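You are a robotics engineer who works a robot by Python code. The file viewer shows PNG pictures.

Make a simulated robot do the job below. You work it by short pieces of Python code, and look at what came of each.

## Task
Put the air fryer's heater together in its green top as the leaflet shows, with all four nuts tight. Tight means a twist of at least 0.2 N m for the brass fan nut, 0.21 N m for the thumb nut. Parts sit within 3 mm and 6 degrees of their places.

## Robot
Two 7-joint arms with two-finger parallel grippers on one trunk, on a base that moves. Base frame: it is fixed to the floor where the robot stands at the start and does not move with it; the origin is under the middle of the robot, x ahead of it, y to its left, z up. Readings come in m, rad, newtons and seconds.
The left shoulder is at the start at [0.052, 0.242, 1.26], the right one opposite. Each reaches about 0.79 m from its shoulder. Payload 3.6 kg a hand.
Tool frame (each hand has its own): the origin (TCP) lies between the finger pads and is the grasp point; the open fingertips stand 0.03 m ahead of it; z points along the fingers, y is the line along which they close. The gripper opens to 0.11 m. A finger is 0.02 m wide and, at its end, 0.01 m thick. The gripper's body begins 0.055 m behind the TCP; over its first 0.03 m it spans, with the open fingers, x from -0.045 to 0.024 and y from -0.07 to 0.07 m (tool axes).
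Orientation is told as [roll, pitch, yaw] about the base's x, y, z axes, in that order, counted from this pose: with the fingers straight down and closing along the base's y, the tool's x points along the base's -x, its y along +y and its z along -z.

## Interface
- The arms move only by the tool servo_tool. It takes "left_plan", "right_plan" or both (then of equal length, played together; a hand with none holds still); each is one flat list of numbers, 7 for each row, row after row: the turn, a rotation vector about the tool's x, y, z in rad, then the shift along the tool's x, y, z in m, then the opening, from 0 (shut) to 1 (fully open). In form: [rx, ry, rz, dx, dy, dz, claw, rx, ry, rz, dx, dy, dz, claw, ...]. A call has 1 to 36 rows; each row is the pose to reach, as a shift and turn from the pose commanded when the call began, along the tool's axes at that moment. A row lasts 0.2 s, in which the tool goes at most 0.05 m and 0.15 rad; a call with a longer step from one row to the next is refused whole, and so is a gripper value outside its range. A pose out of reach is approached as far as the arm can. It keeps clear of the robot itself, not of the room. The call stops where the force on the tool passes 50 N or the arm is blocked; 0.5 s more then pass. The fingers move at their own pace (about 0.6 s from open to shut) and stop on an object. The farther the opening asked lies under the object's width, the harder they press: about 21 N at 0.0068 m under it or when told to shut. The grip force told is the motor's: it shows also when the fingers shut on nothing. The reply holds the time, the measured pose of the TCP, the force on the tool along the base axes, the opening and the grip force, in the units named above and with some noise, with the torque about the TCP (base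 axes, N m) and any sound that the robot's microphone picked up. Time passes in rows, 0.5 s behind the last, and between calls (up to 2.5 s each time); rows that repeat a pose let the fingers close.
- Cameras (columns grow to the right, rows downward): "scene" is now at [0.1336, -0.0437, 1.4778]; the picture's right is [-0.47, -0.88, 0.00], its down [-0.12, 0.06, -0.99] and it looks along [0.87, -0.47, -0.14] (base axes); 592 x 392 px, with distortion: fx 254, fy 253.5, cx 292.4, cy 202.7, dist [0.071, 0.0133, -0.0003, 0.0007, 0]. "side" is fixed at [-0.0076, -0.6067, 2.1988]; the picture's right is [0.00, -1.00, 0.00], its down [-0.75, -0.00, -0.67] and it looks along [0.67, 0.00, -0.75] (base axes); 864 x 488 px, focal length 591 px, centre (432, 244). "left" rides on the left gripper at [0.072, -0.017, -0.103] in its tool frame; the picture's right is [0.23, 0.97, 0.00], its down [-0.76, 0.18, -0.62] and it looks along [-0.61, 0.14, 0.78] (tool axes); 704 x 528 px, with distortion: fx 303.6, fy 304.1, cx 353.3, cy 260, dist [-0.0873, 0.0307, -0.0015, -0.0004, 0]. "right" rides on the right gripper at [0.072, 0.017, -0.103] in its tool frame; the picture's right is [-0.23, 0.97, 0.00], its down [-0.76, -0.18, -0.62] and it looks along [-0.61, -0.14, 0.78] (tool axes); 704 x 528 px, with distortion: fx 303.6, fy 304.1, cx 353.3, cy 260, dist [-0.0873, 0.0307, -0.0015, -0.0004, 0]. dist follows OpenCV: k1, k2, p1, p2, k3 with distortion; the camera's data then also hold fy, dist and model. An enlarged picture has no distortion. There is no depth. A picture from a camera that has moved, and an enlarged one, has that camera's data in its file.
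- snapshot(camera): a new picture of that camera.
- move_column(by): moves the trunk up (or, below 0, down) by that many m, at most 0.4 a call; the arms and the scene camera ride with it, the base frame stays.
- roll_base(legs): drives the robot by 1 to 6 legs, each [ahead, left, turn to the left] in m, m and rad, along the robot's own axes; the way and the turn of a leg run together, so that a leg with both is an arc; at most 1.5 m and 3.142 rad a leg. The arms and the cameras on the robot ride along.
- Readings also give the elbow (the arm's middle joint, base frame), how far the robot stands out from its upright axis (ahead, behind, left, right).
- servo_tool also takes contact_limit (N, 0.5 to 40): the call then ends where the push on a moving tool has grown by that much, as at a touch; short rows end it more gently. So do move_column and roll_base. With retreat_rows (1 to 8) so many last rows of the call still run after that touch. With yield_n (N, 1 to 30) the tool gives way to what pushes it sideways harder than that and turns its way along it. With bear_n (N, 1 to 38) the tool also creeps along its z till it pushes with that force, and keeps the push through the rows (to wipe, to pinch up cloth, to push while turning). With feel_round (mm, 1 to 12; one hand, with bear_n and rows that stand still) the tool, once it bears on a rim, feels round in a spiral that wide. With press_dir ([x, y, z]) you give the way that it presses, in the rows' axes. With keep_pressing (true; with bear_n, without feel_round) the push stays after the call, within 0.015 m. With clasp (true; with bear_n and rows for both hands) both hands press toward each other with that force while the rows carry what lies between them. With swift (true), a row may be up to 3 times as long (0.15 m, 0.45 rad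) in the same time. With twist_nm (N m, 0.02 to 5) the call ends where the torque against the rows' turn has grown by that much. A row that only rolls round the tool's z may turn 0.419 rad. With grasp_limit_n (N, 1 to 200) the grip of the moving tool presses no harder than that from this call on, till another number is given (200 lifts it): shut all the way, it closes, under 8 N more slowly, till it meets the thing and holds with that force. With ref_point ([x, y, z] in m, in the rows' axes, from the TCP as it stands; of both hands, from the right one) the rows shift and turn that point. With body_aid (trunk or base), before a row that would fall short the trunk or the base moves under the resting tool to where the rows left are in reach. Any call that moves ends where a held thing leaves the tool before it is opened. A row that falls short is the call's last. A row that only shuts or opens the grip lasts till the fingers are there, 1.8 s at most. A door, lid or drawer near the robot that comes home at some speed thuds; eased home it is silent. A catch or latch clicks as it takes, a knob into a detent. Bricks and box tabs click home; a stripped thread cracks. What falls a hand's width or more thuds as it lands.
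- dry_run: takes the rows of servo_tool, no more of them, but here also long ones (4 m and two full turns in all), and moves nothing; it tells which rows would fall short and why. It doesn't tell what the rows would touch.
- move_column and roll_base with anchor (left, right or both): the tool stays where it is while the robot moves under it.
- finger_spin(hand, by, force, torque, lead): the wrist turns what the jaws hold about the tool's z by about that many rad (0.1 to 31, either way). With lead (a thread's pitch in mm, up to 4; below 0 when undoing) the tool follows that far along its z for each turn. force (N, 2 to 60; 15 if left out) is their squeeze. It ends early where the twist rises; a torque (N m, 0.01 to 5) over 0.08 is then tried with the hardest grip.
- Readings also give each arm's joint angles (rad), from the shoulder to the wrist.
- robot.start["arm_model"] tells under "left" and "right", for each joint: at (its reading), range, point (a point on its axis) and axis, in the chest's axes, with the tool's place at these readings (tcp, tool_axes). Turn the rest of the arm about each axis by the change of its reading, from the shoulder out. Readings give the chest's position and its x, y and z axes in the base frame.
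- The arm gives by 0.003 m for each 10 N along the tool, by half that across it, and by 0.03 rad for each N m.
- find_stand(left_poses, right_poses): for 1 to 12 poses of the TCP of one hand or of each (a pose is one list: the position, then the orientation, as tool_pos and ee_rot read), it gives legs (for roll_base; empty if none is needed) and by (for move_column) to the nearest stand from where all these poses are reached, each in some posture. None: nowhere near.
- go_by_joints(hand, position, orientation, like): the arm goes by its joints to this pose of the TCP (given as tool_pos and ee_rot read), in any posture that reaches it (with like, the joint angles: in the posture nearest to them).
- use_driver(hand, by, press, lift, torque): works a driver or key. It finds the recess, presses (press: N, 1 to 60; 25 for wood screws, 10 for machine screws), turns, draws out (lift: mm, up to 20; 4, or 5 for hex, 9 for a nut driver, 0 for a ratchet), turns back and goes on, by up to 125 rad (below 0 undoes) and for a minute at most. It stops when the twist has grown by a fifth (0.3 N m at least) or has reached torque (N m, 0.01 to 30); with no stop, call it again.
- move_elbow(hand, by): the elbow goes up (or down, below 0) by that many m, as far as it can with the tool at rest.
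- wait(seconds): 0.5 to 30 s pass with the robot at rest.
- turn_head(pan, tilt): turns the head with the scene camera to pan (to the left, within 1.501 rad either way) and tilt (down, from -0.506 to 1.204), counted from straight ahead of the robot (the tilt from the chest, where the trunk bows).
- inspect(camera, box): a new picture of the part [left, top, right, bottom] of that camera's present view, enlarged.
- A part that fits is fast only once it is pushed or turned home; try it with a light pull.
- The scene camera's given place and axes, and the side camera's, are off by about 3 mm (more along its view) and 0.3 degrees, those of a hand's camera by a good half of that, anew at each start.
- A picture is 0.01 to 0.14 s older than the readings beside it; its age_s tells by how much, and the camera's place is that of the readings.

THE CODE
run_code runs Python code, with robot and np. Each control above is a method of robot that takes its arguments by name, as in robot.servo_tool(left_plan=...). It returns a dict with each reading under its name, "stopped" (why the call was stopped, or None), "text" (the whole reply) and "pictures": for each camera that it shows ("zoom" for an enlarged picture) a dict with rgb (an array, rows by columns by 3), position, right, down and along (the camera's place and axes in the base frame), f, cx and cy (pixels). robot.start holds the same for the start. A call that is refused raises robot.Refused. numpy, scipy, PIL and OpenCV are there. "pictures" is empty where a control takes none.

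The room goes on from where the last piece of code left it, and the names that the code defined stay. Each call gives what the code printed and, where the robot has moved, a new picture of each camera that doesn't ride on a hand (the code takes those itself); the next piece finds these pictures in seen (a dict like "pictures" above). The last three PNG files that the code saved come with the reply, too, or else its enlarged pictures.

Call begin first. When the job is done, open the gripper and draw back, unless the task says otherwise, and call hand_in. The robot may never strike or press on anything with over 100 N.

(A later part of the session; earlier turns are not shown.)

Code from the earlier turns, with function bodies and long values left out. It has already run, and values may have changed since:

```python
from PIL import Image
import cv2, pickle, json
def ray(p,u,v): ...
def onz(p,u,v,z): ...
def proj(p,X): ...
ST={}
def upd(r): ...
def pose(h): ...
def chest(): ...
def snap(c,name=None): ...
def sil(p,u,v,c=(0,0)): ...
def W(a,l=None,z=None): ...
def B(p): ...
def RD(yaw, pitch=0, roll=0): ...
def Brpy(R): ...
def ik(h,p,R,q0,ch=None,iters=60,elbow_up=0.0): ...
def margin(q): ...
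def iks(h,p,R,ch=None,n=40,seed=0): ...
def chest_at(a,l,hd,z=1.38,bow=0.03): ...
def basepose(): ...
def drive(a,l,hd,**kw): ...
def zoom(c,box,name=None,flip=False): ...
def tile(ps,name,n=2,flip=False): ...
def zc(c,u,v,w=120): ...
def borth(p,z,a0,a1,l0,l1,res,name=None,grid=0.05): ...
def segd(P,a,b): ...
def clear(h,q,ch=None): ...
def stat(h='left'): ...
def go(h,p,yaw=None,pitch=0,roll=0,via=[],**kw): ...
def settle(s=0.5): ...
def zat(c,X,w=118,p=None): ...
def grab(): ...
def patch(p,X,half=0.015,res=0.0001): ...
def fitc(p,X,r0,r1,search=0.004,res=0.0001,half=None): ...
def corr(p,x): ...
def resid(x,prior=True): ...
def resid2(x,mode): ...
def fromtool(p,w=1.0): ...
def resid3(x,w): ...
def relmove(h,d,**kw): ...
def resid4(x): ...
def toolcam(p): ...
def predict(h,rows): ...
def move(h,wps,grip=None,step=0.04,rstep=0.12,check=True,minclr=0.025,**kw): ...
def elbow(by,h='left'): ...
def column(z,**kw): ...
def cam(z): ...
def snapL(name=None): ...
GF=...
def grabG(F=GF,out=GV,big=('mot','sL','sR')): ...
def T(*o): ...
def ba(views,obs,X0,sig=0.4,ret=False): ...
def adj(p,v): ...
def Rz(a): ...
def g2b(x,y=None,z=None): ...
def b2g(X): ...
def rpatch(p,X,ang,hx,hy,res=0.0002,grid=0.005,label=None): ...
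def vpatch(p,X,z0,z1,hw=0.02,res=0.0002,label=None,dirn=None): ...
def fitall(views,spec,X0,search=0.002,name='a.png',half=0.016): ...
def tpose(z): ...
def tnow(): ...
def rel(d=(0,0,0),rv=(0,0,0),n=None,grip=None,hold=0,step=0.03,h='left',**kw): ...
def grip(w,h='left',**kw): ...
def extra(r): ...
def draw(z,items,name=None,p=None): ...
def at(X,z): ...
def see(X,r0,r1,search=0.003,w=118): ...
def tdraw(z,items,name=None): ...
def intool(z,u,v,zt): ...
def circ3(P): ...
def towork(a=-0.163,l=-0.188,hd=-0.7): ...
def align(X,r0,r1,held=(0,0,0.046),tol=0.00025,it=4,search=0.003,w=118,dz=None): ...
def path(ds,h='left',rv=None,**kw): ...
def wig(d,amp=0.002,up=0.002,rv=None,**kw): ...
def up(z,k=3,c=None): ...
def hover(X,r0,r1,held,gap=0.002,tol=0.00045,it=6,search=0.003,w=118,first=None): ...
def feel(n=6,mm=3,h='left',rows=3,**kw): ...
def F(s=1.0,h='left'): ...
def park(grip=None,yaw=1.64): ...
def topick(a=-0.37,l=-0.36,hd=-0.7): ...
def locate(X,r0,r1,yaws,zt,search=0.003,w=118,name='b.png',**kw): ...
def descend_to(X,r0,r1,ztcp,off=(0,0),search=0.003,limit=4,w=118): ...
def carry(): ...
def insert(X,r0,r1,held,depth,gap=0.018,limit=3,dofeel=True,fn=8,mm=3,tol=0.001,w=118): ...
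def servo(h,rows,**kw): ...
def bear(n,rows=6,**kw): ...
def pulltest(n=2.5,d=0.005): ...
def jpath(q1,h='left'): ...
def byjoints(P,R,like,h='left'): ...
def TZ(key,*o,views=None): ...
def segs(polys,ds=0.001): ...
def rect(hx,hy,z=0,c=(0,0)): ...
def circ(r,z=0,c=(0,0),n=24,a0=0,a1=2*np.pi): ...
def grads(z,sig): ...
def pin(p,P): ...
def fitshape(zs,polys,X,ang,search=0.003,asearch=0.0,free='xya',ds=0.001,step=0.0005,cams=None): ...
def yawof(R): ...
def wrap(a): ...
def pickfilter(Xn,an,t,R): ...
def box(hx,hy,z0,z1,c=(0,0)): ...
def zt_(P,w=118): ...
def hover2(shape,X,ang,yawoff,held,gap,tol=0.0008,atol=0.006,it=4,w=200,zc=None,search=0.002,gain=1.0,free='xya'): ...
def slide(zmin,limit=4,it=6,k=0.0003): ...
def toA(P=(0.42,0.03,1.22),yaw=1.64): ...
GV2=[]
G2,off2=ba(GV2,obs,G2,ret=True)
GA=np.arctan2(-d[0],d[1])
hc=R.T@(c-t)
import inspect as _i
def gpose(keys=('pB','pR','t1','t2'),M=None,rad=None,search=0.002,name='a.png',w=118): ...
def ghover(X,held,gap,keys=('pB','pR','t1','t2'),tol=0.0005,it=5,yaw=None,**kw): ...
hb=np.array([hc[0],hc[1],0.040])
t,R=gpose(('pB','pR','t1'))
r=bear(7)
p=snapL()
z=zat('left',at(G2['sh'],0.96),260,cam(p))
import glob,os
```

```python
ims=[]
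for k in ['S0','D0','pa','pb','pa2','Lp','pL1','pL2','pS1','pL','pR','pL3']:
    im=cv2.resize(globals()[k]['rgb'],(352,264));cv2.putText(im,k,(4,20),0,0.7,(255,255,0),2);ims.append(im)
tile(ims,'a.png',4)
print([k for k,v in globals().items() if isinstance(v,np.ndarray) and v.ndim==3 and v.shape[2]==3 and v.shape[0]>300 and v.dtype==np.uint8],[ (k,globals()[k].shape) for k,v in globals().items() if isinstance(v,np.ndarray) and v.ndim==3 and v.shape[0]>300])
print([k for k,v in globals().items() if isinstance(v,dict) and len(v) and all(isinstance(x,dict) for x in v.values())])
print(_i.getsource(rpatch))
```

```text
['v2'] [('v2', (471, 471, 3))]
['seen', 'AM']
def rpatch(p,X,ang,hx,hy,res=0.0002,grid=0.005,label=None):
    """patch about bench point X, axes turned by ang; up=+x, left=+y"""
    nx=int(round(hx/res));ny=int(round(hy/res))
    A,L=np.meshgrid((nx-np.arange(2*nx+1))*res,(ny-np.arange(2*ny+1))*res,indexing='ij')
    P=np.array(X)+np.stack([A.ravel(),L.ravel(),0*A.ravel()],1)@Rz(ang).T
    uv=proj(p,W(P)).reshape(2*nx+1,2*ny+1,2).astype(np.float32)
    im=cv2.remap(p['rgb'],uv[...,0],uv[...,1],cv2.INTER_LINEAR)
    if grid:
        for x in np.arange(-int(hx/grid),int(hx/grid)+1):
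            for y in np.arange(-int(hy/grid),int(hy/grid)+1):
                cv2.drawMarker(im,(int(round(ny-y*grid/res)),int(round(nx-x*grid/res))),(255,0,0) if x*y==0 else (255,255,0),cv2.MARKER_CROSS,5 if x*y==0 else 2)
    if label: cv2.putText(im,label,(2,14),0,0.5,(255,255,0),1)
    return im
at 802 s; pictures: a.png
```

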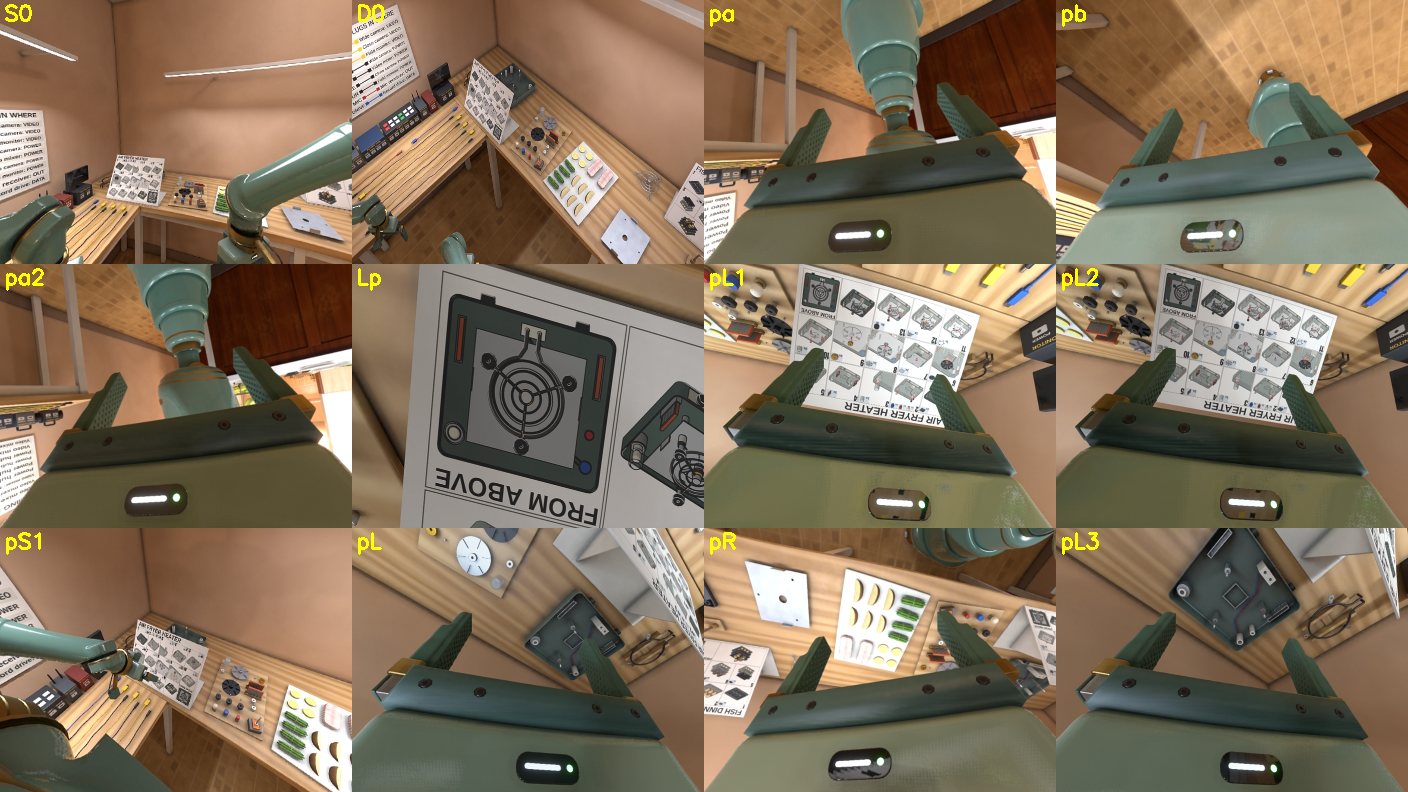

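```python
park(grip=0.5);stat()
drive(-0.37,-0.36,-0.7);stat()
print(B(pose('right')[0]),ST.get('head'),[k for k in ST.keys()])
```

```text
left B [ 0.4012 -0.1484  1.1494] rpy [ 0.001 -0.004  1.644] F [ 0.8 -0.4 -0.2] w 0.0549 gf 0.2 q [ 1.39  1.19 -1.7   1.76 -2.15  1.53 -0.66] clr [0.202 0.208 0.143 0.23 ] chz 1.4571
drive None [-0.3728 -0.3562 -0.695 ]
left B [ 0.1886 -0.3176  1.149 ] rpy [ 0.003 -0.005  1.64 ] F [ 0.7 -0.4  0.4] w 0.0549 gf 0.0 q [ 1.39  1.19 -1.7   1.76 -2.15  1.53 -0.66] clr [0.208 0.167 0.129 0.26 ] chz 1.4571
[-0.3731 -0.824   1.3379] None ['stopped', 'text', 'time_s', 'left_tool_pos', 'left_ee_rot', 'left_contact_force', 'left_mean force', 'left_moment', 'left_grip_width', 'left_grip_force', 'left_joint angles', 'left_elbow', 'right_tool_pos', 'right_ee_rot', 'right_contact_force', 'right_mean force', 'right_moment', 'right_grip_width', 'right_grip_force', 'right_joint angles', 'right_elbow', 'trunk travel left (down, up)', 'robot x, y, heading', 'stands out', 'chest position', 'chest axes', 'head pan, tilt', "right joints allow a turn about the tool's z of", 'right hand out of reach, approached as far as the arm can', 'left hand out of reach, approached as far as the arm can', "left joints allow a turn about the tool's z of", 'stopped in row 15 (left hand)', 'stopped in row 10 (left hand)', 'heard', 'stopped in row 14 (left hand)', 'stopped in row 5 (left hand)', 'stopped in row 8 (left hand)', 'the left tool went since the first touch', 'stopped in row 3 (left hand)', 'stopped in row 4 (left hand)', 'stopped in row 2 (left hand)', 'stopped in row 16 (left hand)', 'stopped in row 20 (left hand)', 'stopped in row 23 (left hand)', 'stopped in row 28 (left hand)', 'stopped in row 34 (left hand)']
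at 808 s; pictures: scene, side
```

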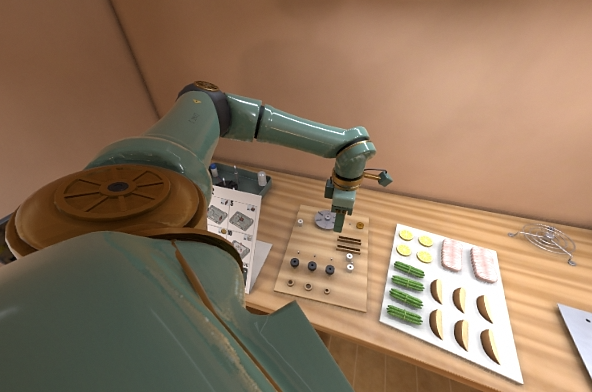

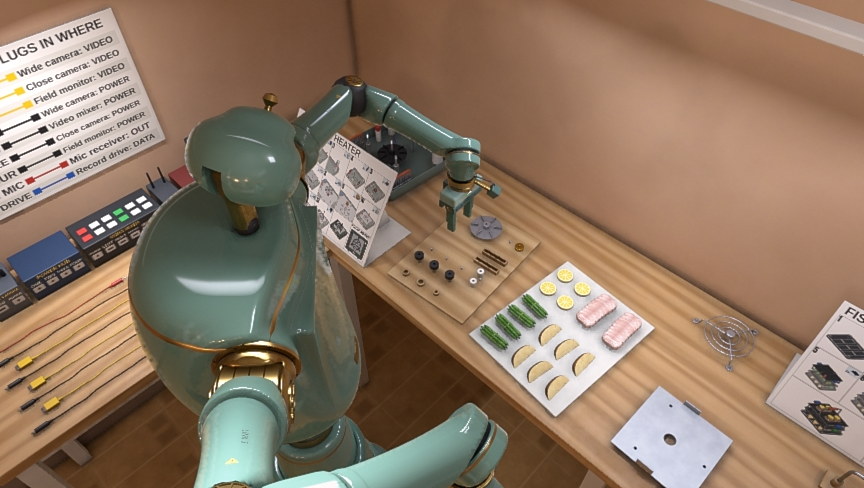

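```python
print(ST['head pan, tilt'],ST['stands out'])
ims=[]
for pan,tilt in [(-0.6,0.3),(-0.6,1.0),(0.0,0.9),(-1.3,0.7)]:
    upd(robot.turn_head(pan=pan,tilt=tilt));ims.append(snap('scene'))
tile(ims,'a.png',2)
```

```text
[1.0, 0.752] [0.497, 0.324, 0.586, 0.557]
at 815 s; pictures: scene, side, a.png
```

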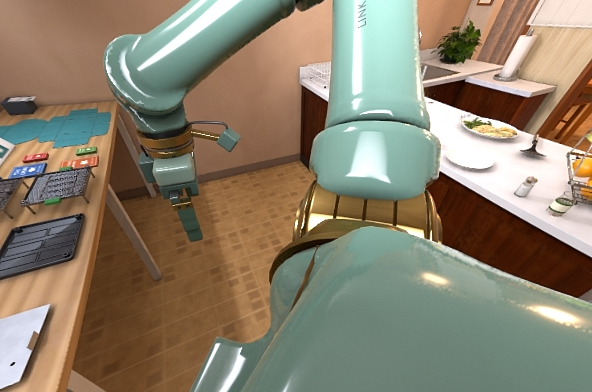

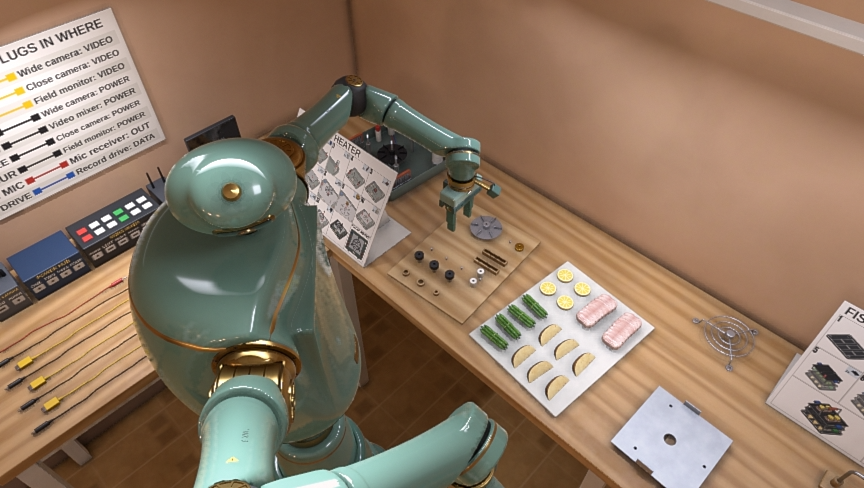

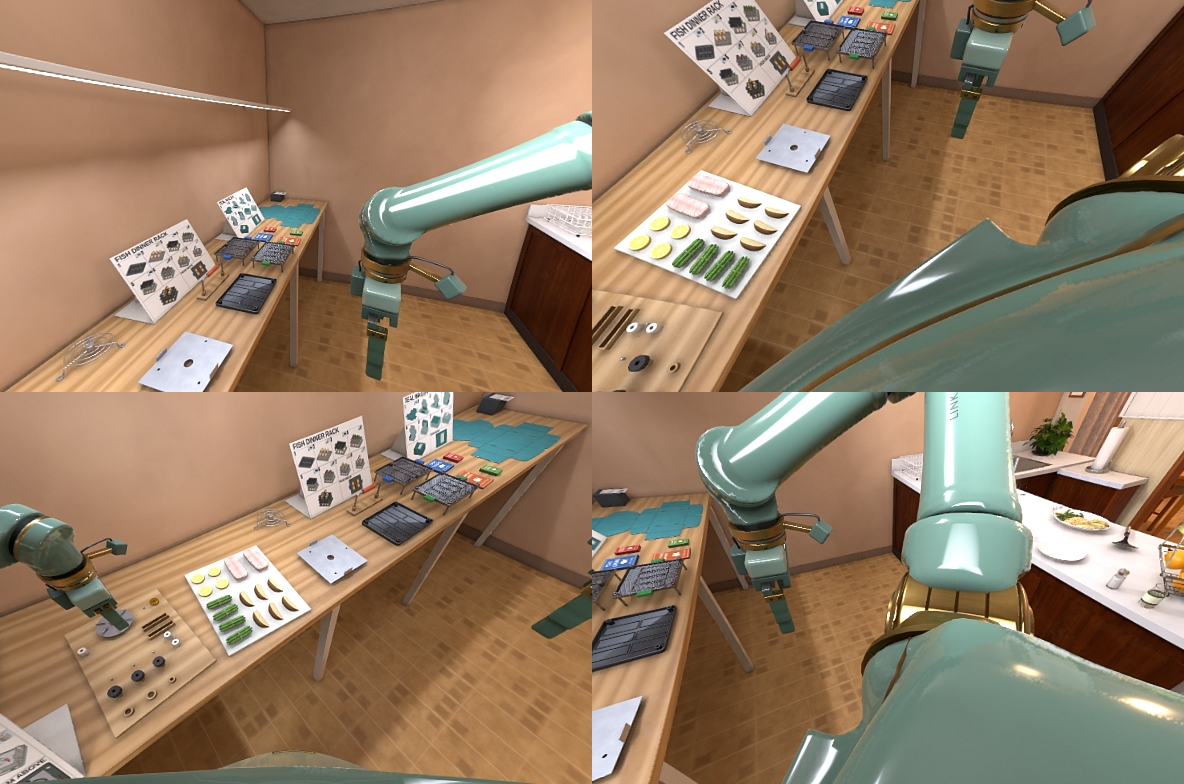

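```python
p=ims[3]
for uv in [(440,172),(592,258),(328,100),(300,80)]:
    print(uv,B(onz(p,*uv,0.92)))
print(B(onz(ims[1],1100-592,107,0.0)),B(onz(ims[1],1120-592,190,0.0)))
print('right elbow',B(ST['right_elbow']))
upd(robot.turn_head(pan=0.9,tilt=0.8));p=snap('scene');tile([p],'a.png',1)
```

```text
(440, 172) [-1.4926 -1.1177  0.92  ]
(592, 258) [-1.4892 -0.5652  0.92  ]
(328, 100) [-1.537  -2.2591  0.92  ]
(300, 80) [-1.5762 -2.8619  0.92  ]
[-1.675  -2.9451  0.    ] [-1.681  -1.9845  0.    ]
right elbow [-0.6249 -0.7679  1.6597]
at 817 s; pictures: scene, side, a.png
```

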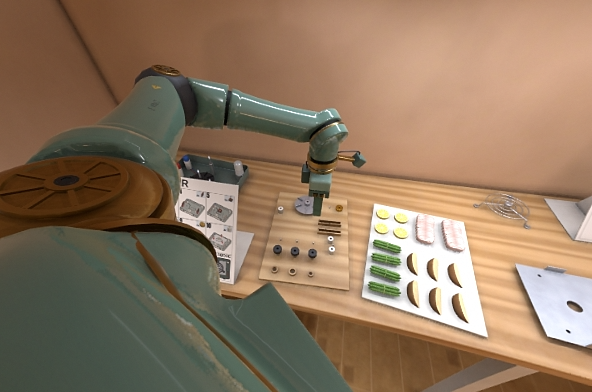

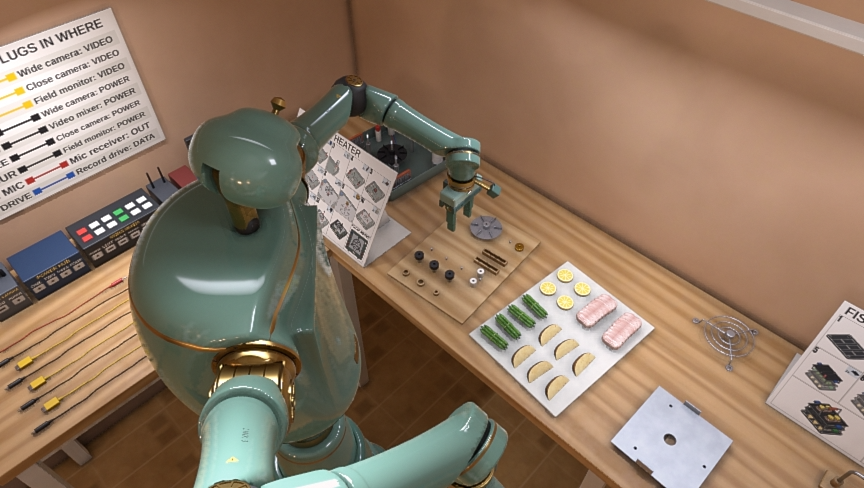

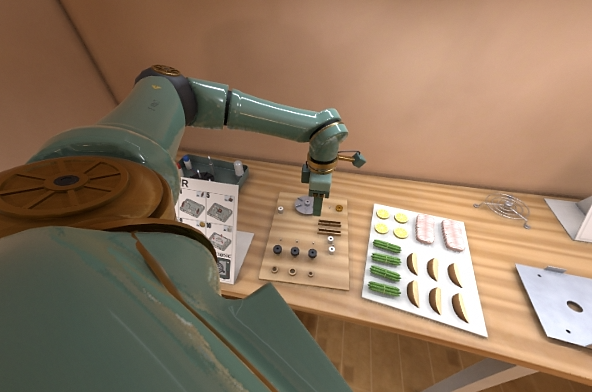

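```python
upd(robot.turn_head(pan=0.6,tilt=0.9))
drive(-0.37,-1.06,-0.7);settle();stat()
p=snapL();PLV=[{'full':p}]
im=borth(cam(p),0.915,0.0,0.34,-1.17,-0.83,0.0005)
tile([p,im],'a.png',2)
```

```text
drive None [-0.3784 -1.0602 -0.681 ]
left B [ 0.1849 -1.0134  1.1498] rpy [ 0.002 -0.005  1.655] F [ 0.4  0.6 -0.7] w 0.0549 gf 0.1 q [ 1.39  1.19 -1.7   1.76 -2.15  1.53 -0.65] clr [0.646 0.646 0.823 0.946] chz 1.4566
at 824 s; pictures: scene, side, a.png
```

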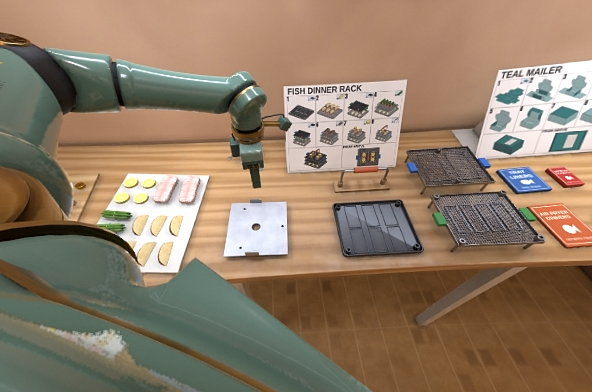

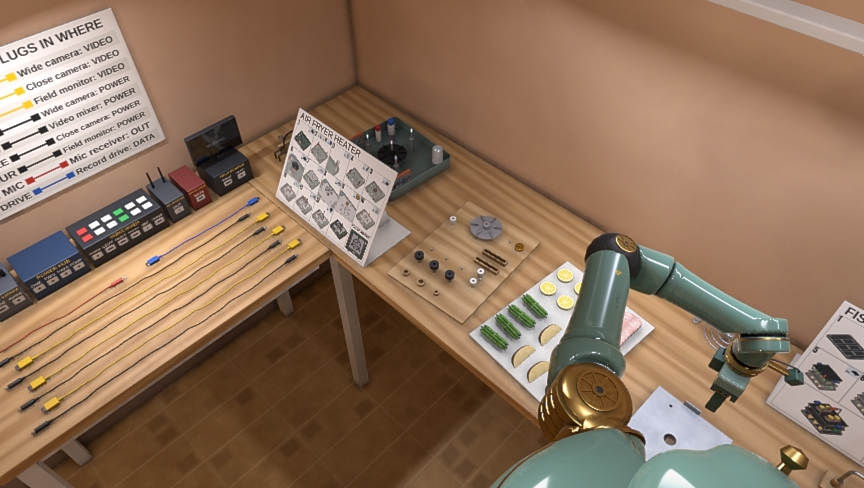

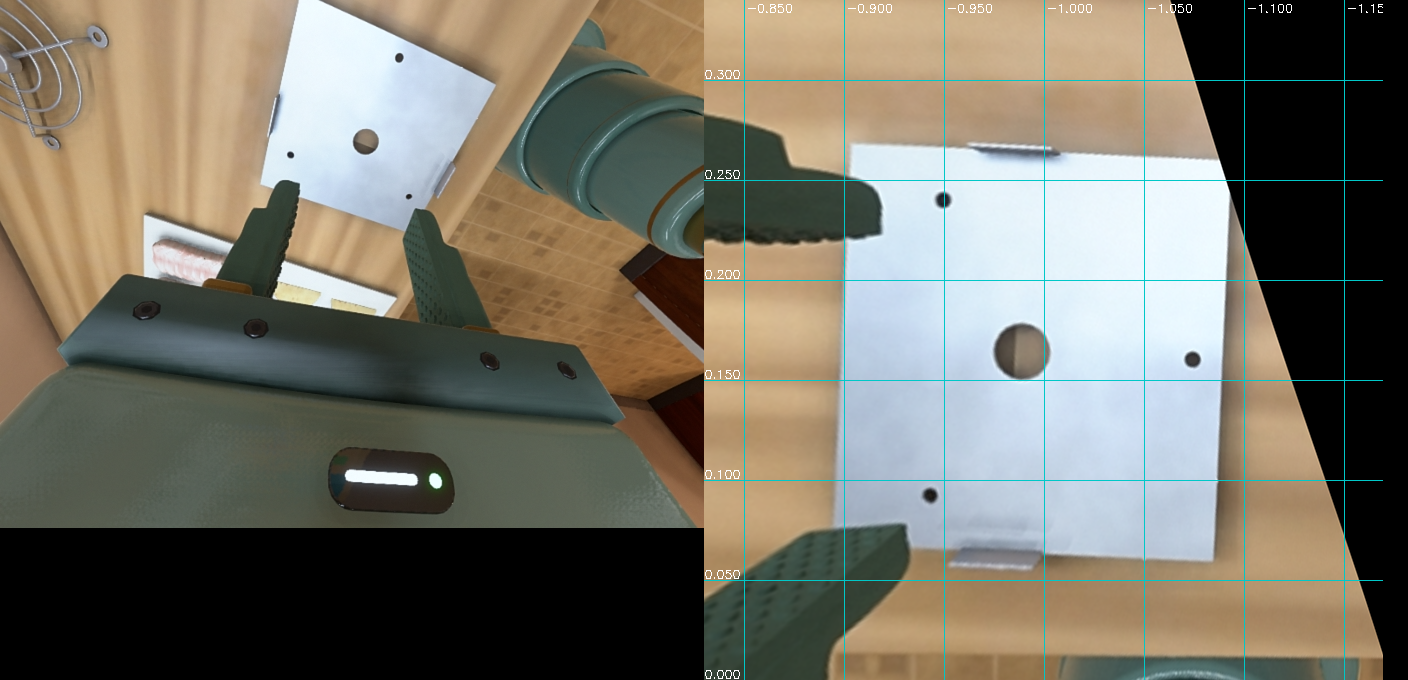

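```python
PF={'hB':np.array([0.1605,-1.074,0.915]),'hL':np.array([0.240,-0.9495,0.915]),'hR':np.array([0.0925,-0.943,0.915]),'hC':np.array([0.1645,-0.9885,0.915]),'tB':np.array([0.264,-0.984,0.925]),'tF':np.array([0.064,-0.978,0.925])}
PLV=[]
for P,yaw in [((0.165,-0.95,1.08),1.55),((0.19,-0.99,1.08),0.5),((0.13,-0.99,1.08),2.9)]:
    go('left',P,yaw,grip=0.8);grabG(PF,PLV,big=('tB','tF','hC'))
stat()
tile([v['full'] for v in PLV],'a.png',2)
tile([v[k] for v in PLV for k in ('tB','tF') if k in v],'b.png',2)
im=rpatch(cam(GV2[0]['full']),at(g2b(0,0,0),0.968),GA,0.14,0.17,res=0.0004,grid=0.01);Image.fromarray(im).save('c.png')
```

```text
['full', 'hL', 'hR', 'hC', 'tB', 'tF']
['full', 'hB', 'hL', 'hR', 'hC', 'tB']
['full', 'hB', 'hR', 'hC', 'tF']
left B [ 0.131  -0.9887  1.0805] rpy [-0.002  0.003  2.9  ] F [-0.3  0.  -0.9] w 0.0878 gf 0.1 q [ 1.08  1.24 -1.59  1.9  -2.3   1.38  0.78] clr [0.617 0.617 0.799 0.862] chz 1.4573
at 833 s; pictures: scene, side, a.png, b.png, c.png
```

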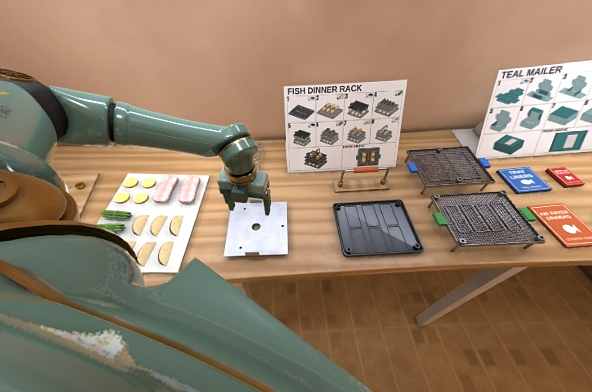

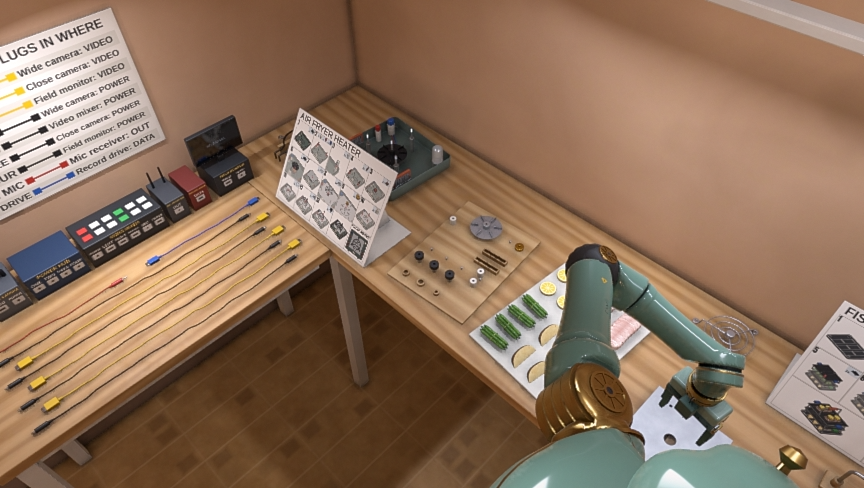

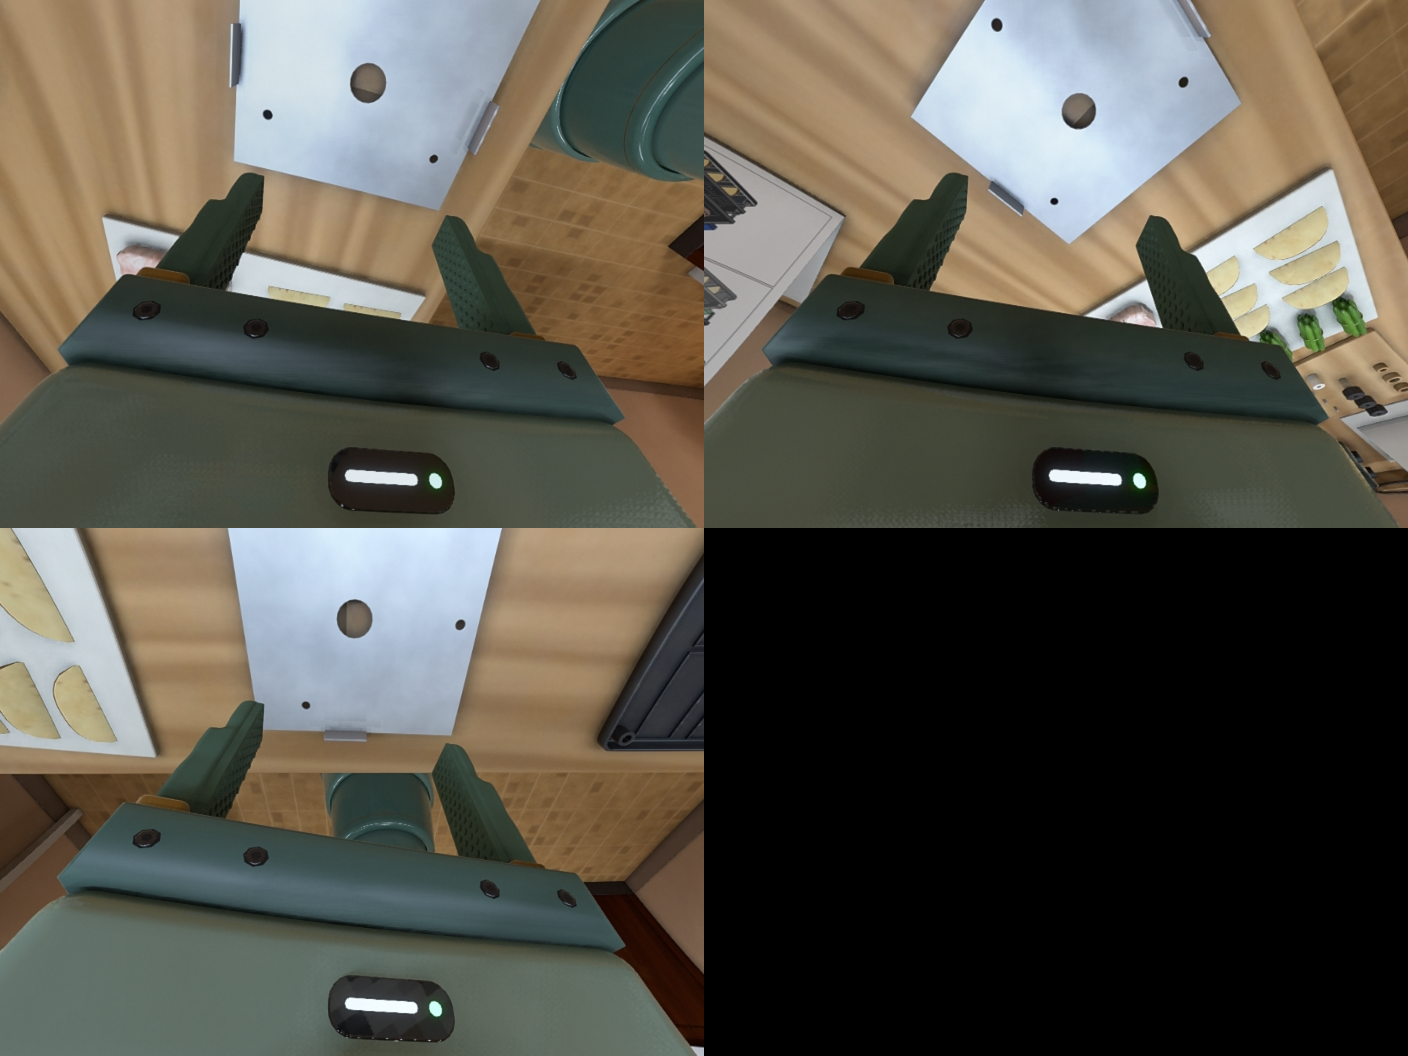

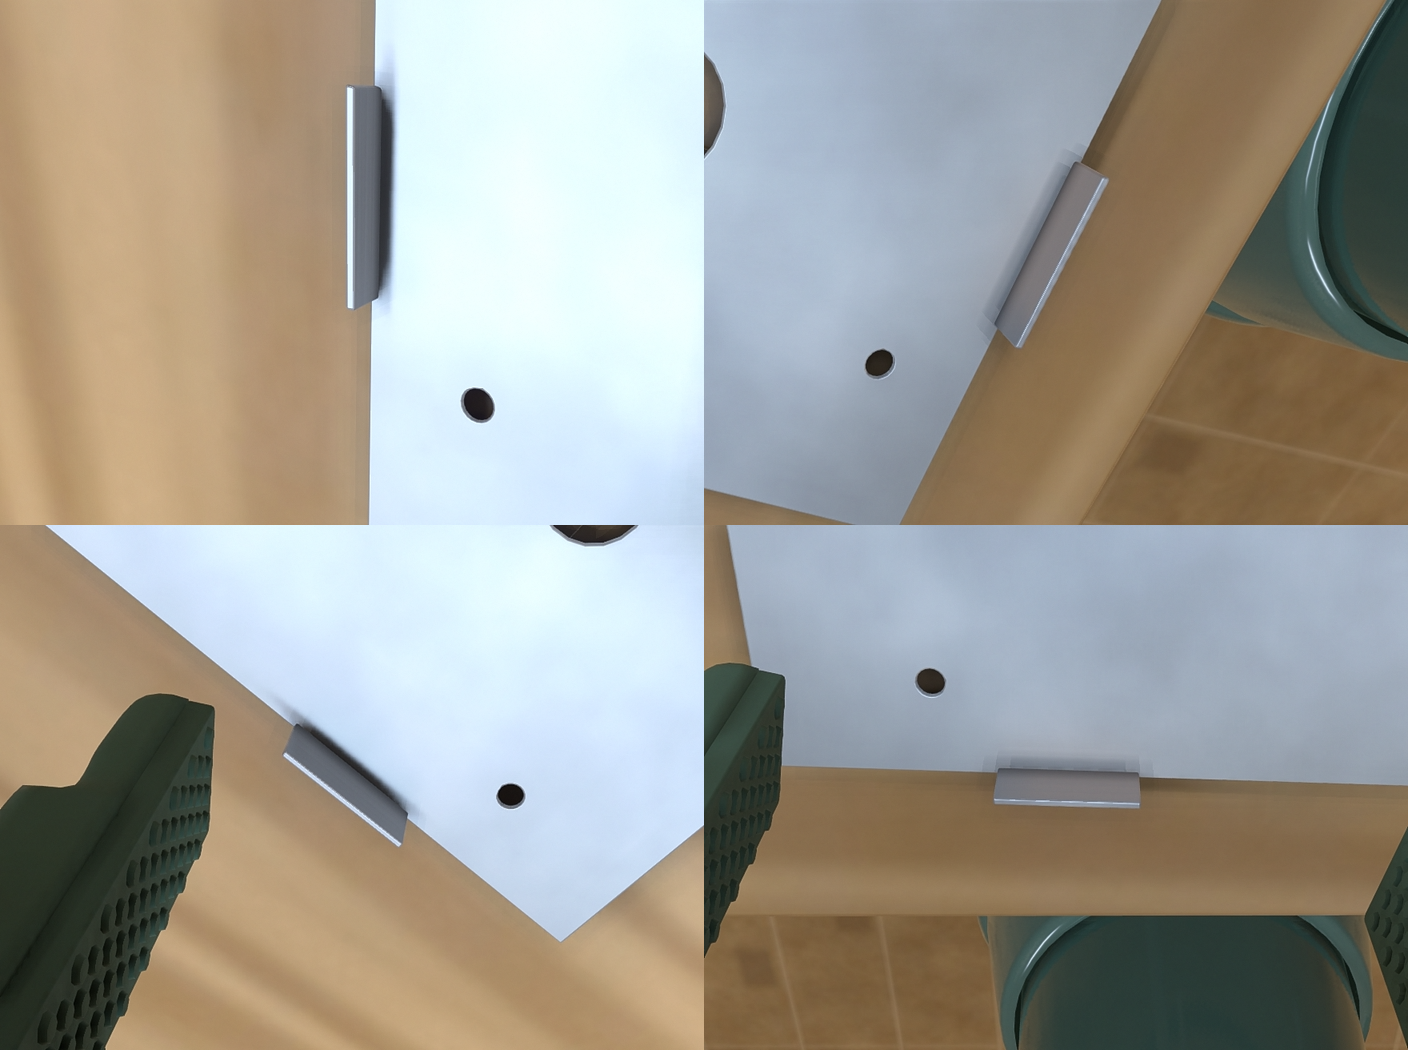

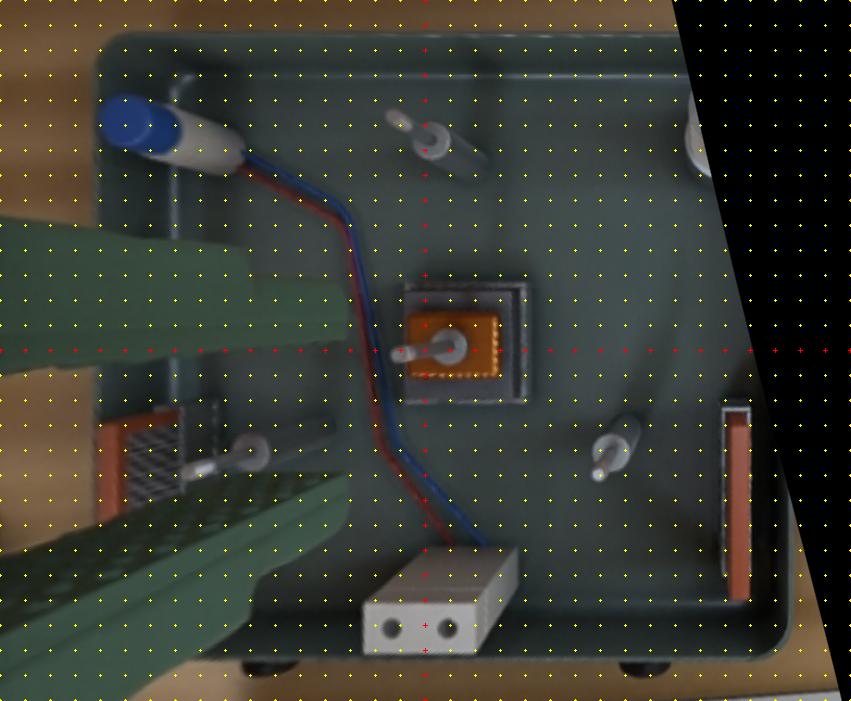

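```python
print({k:b2g(v).round(4) for k,v in GF.items()})
PH,vv=fitall(PLV,{'hB':('hB',0.003,0.0045),'hL':('hL',0.003,0.0045),'hR':('hR',0.003,0.0045),'hC':('hC',0.012,0.015)},PF,search=0.004)
print(PH)
for k in ('hB','hL','hR'): print(k,PH[k]-PH['hC'],np.linalg.norm(PH[k]-PH['hC']))
def t2(*obs):
    ps=[(adj(PLV[i][k],vv[i]),u,v) for i,k,u,v in obs]
    A=np.zeros((3,3));b=np.zeros(3);rs=[]
    for p,u,v in ps:
        o,d=ray(p,u,v);d=d/np.linalg.norm(d);M_=np.eye(3)-np.outer(d,d);A+=M_;b+=M_@o;rs.append((o,M_))
    X=np.linalg.solve(A,b);return B(X),[round(np.linalg.norm(M_@(X-o))*1000,2) for o,M_ in rs]
print('tB top right',t2((0,'tB',350,86),(1,'tB',284,754-525)))
print('tB top left',t2((0,'tB',350,308),(1,'tB',400,845-525)))
print('tB base right',t2((0,'tB',381,87),(1,'tB',297,724-525)))
print('tB base left',t2((0,'tB',378,298),(1,'tB',408,814-525)))
print('tF top right',t2((0,'tF',1106-704,180),(2,'tF',1139-704,806-525)))
print('tF top left',t2((0,'tF',1019-704,346),(2,'tF',995-704,802-525)))
```

```text
{'blue': array([0.084 , 0.1144, 0.96  ]), 'red': array([0.0277, 0.1147, 0.96  ]), 'bulb': array([ 0.0917, -0.1227,  0.945 ]), 'pB': array([0.0843, 0.0021, 0.99  ]), 'pL': array([-0.0463,  0.0755,  0.99  ]), 'pR': array([-0.0468, -0.0741,  0.99  ]), 'term': array([-0.1104,  0.0029,  0.96  ]), 'mot': array([-0.0046, -0.0033,  0.92  ]), 'sL': array([-0.0698,  0.1166,  0.93  ]), 'sR': array([-0.0645, -0.1268,  0.93  ])}
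ba rms 0.07 bad []
{'hB': array([ 0.1603, -1.0737,  0.9191]), 'hL': array([ 0.2387, -0.9513,  0.9187]), 'hR': array([ 0.0933, -0.9441,  0.9174]), 'hC': array([ 0.1644, -0.9897,  0.9185])}
hB [-0.0041 -0.084   0.0006] 0.08409835342546652
hL [0.0743 0.0384 0.0002] 0.08366068734383825
hR [-0.0711  0.0455 -0.0011] 0.08443605662543585
tB top right (array([ 0.2608, -1.0088,  0.9384]), [np.float64(0.04), np.float64(0.04)])
tB top left (array([ 0.2629, -0.97  ,  0.9374]), [np.float64(0.01), np.float64(0.01)])
tB base right (array([ 0.2598, -1.009 ,  0.9218]), [np.float64(0.09), np.float64(0.09)])
tB base left (array([ 0.2615, -0.97  ,  0.9217]), [np.float64(0.03), np.float64(0.03)])
tF top right (array([ 0.0659, -0.9994,  0.9371]), [np.float64(0.03), np.float64(0.03)])
tF top left (array([ 0.0674, -0.961 ,  0.9367]), [np.float64(0.14), np.float64(0.14)])
at 833 s; pictures: a.png
```

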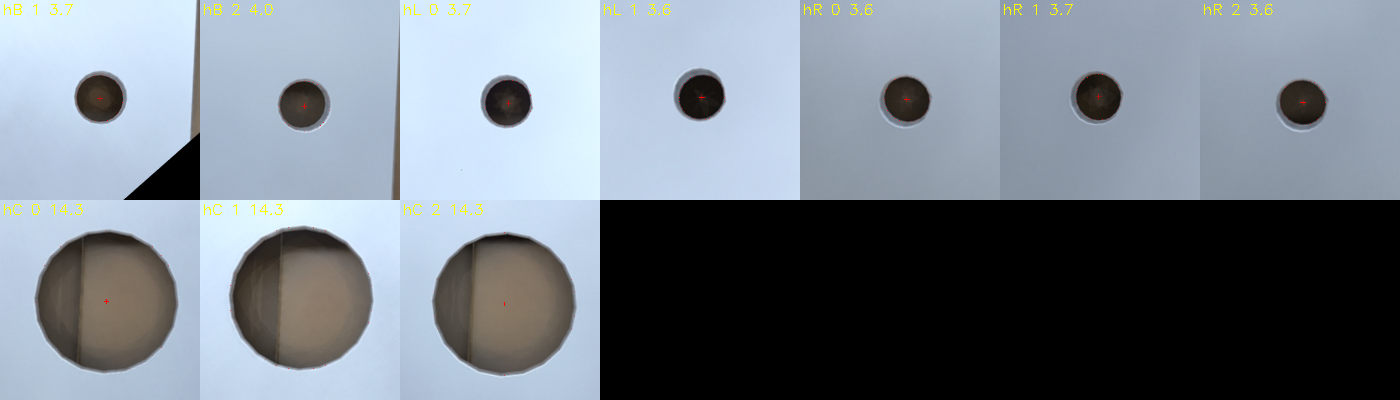

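```python
p=snapL();tc=toolcam(p)
pts={'hB':(0.0846,0,0),'hL':(-0.0423,0.0732,0),'hR':(-0.0423,-0.0732,0),'hC':(0,0,0),'t1':(-0.1085,-0.011,0.03),'t2':(-0.1085,0.011,0.03),'glass':(0.092,-0.123,0.015),'blue':(0.084,0.1144,0.034),'red':(0.028,0.1147,0.034)}
ims=[]
for y0 in (0.0975,-0.0975):
    im=p['rgb'].copy()
    for k,(x,y,z) in pts.items():
        u,v=proj(tc,np.array([[x+0.005,y0-y,0.031+z]]))[0]
        if abs(u)<2000 and abs(v)<2000: cv2.circle(im,(int(u),int(v)),4,(255,0,0),-1);cv2.putText(im,k,(int(u)+5,int(v)),0,0.5,(255,0,0),1)
    ims.append(im)
tile(ims,'a.png',2)
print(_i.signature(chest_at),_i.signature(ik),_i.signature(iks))
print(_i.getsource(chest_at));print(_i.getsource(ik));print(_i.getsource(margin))
```

```text
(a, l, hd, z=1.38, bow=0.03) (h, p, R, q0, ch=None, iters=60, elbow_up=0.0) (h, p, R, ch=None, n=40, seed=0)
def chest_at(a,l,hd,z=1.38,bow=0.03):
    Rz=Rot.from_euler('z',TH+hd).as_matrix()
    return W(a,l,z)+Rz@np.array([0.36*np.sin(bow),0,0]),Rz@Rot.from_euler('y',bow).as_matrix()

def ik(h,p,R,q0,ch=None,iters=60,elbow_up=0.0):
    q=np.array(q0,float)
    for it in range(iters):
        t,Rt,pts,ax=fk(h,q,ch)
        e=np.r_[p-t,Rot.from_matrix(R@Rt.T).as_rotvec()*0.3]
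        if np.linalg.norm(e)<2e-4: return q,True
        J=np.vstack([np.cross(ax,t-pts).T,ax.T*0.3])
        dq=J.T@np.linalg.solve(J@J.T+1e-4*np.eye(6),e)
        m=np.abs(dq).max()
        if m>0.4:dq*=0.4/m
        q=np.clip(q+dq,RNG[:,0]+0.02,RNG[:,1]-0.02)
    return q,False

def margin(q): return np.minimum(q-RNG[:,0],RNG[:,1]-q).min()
at 833 s; pictures: a.png
```

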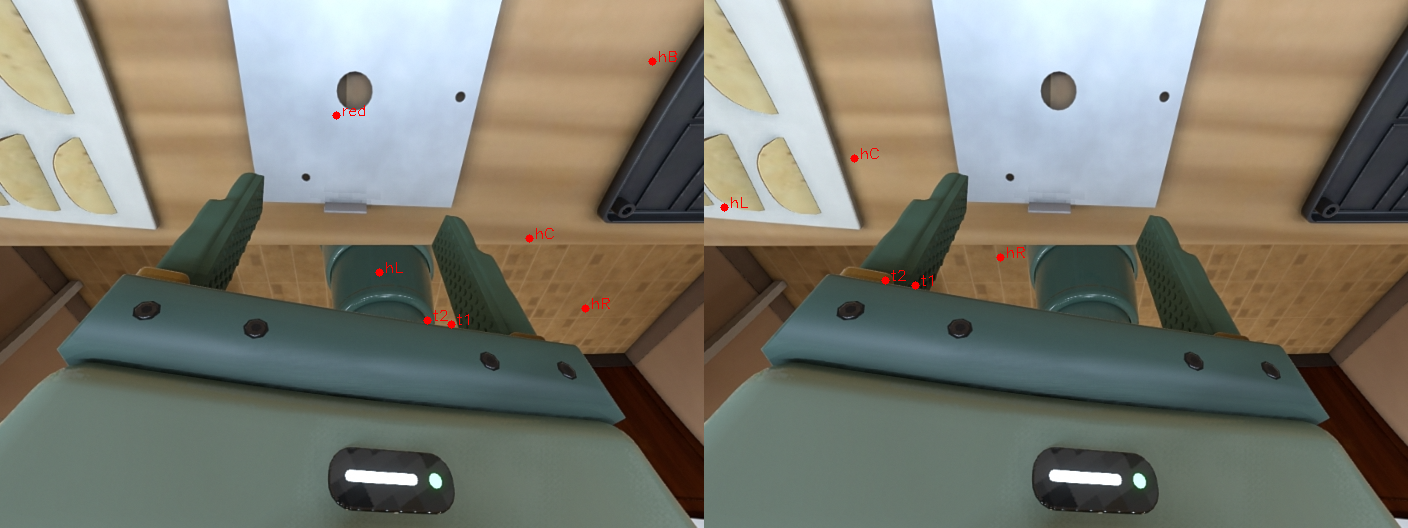

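```python
print(ST['chest position'],ST['chest axes'])
ch=chest_at(-0.16,-0.189,-0.694,1.457,0.0)
for zz_ in (1.10,1.04,0.995):
  for q0 in ([1.33,1.72,-2.04,1.52,-1.74,0.99,0.1],[1.16,1.44,-2.25,1.25,-1.27,0.61,0.0]):
    q,ok=ik('left',W(at(g2b(-0.005,0.0975,0),zz_)),RD(np.pi+GA),q0,ch);print(zz_,ok,q.round(2),margin(q).round(2),clear('left',q,ch).round(3))
TB=np.array([0.2618,-0.9894,0.9375]);YP=np.pi/2-0.05
go('left',at(TB,1.01),YP,grip=0.03/0.11,via=[(W(0.24,-0.99,1.07),RD(YP))]);settle();stat()
tabm=[[(-0.0195,-0.001,0),(0.0195,-0.001,0),(0.0195,0.001,0),(-0.0195,0.001,0),(-0.0195,-0.001,0)]]
z=zat('left',TB,140);X,an,vis=fitshape(z,tabm,TB,YP,search=0.002,asearch=0.01);print(X,an,tpose(z)[0]);tile([vis[0],snapL()],'a.png',2)
```

```text
[0.1152, -0.8208, 1.4573] [[0.1242, -0.9922, -0.0114], [0.9923, 0.1242, 0.0], [0.0014, -0.0113, 0.9999]]
1.1 True [ 1.34  1.8  -2.04  1.29 -1.57  1.09 -0.31] 0.53 [0.22  0.165 0.143 0.269]
1.1 True [ 1.41  1.81 -2.08  1.29 -1.61  1.12 -0.31] 0.48 [0.216 0.163 0.143 0.269]
1.04 True [ 1.32  1.62 -2.31  1.13 -1.19  0.83 -0.38] 0.25 [0.204 0.144 0.131 0.269]
1.04 True [ 1.2   1.62 -2.21  1.13 -1.17  0.82 -0.39] 0.36 [0.205 0.145 0.131 0.269]
0.995 True [ 1.13  1.43 -2.44  0.97 -0.65  0.69 -0.62] 0.12 [0.183 0.131 0.122 0.262]
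0.995 True [ 0.96  1.45 -2.22  0.97 -0.76  0.71 -0.57] 0.35 [0.179 0.129 0.122 0.262]
left B [ 0.2598 -0.9911  1.0099] rpy [0.003 0.001 1.522] F [ 0.6 -0.2 -0.1] w 0.03 gf 0.0 q [ 1.09  0.94 -1.65  1.11 -1.95  1.19 -1.06] clr [0.683 0.683 0.802 0.923] chz 1.4573
[ 0.2628 -0.9903  0.9375] 1.5087108438609087 [ 0.2604 -0.9912  1.011 ]
at 837 s; pictures: scene, side, a.png
```

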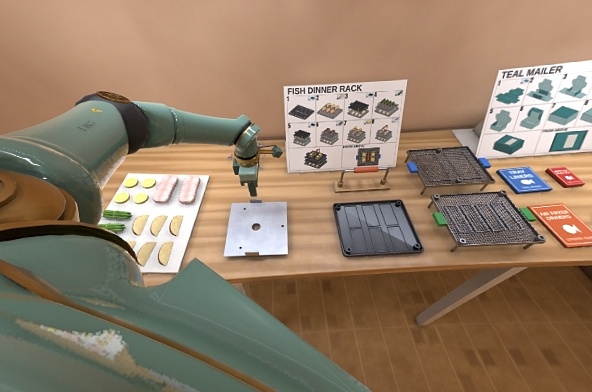

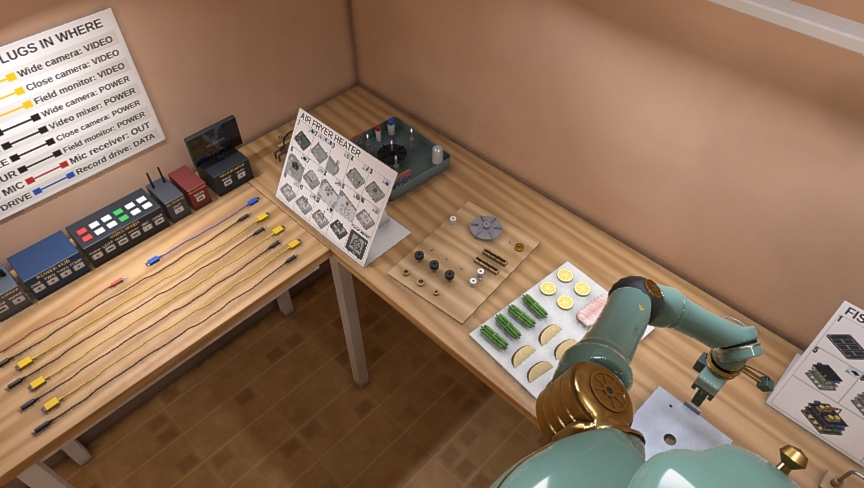

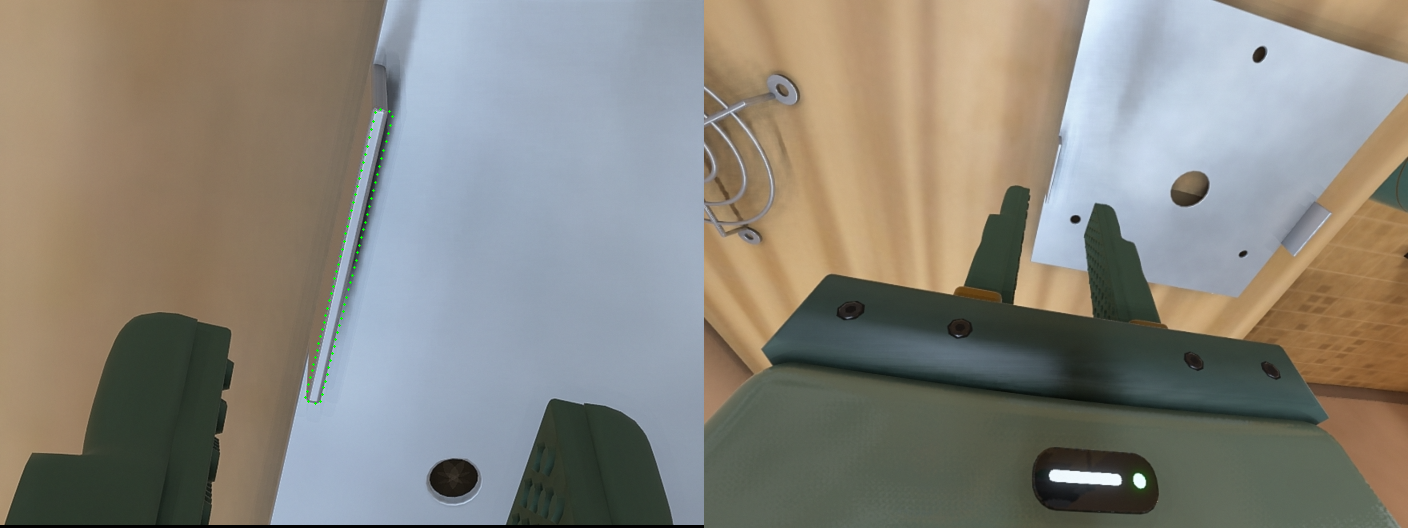

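```python
t=tpose(z)[0];d=at(X,0.960)-t+[-0.0002,0,0]
rel((d[0],d[1],d[2]*0.3),grip=0.016/0.11);rel((0,0,d[2]*0.7),n=5,contact_limit=3);settle()
z=zat('left',TB,140);tabm=[[(-0.0195,-0.00075,0),(0.0195,-0.00075,0),(0.0195,0.00075,0),(-0.0195,0.00075,0),(-0.0195,-0.00075,0)]]
t,R=tpose(z);print(t,F())
X,an,vis=fitshape(z,tabm,X,YP,search=0.0015,asearch=0.01);print(X,an,R.T@(X-t))
# plate height from the three holes
p=snapL();obs=[]
for k,r0,r1 in [('hB',0.003,0.0045),('hC',0.012,0.015),('hR',0.003,0.0045)]:
    zz_=zat('left',PH[k],118,cam(p))
    if zz_ is not None:
        c,r,v=fitc(cam(zz_),PH[k],r0,r1,0.003);print(k,c-PH[k],r)
tile([vis[0],p],'a.png',2)
```

```text
[ 0.2636 -0.9896  0.9589] [-0.1398 -0.2301 -0.08  ]
[ 0.2637 -0.9886  0.9375] 1.5263766598247548 [-0.0011 -0.0001  0.0214]
hB [ 0.003  -0.0001  0.    ] 0.00334827650988493
hC [ 0.0015 -0.0004  0.    ] 0.013858312164152852
hR [0.0006 0.0002 0.    ] 0.0038861223382763185
at 841 s; pictures: scene, side, a.png
```

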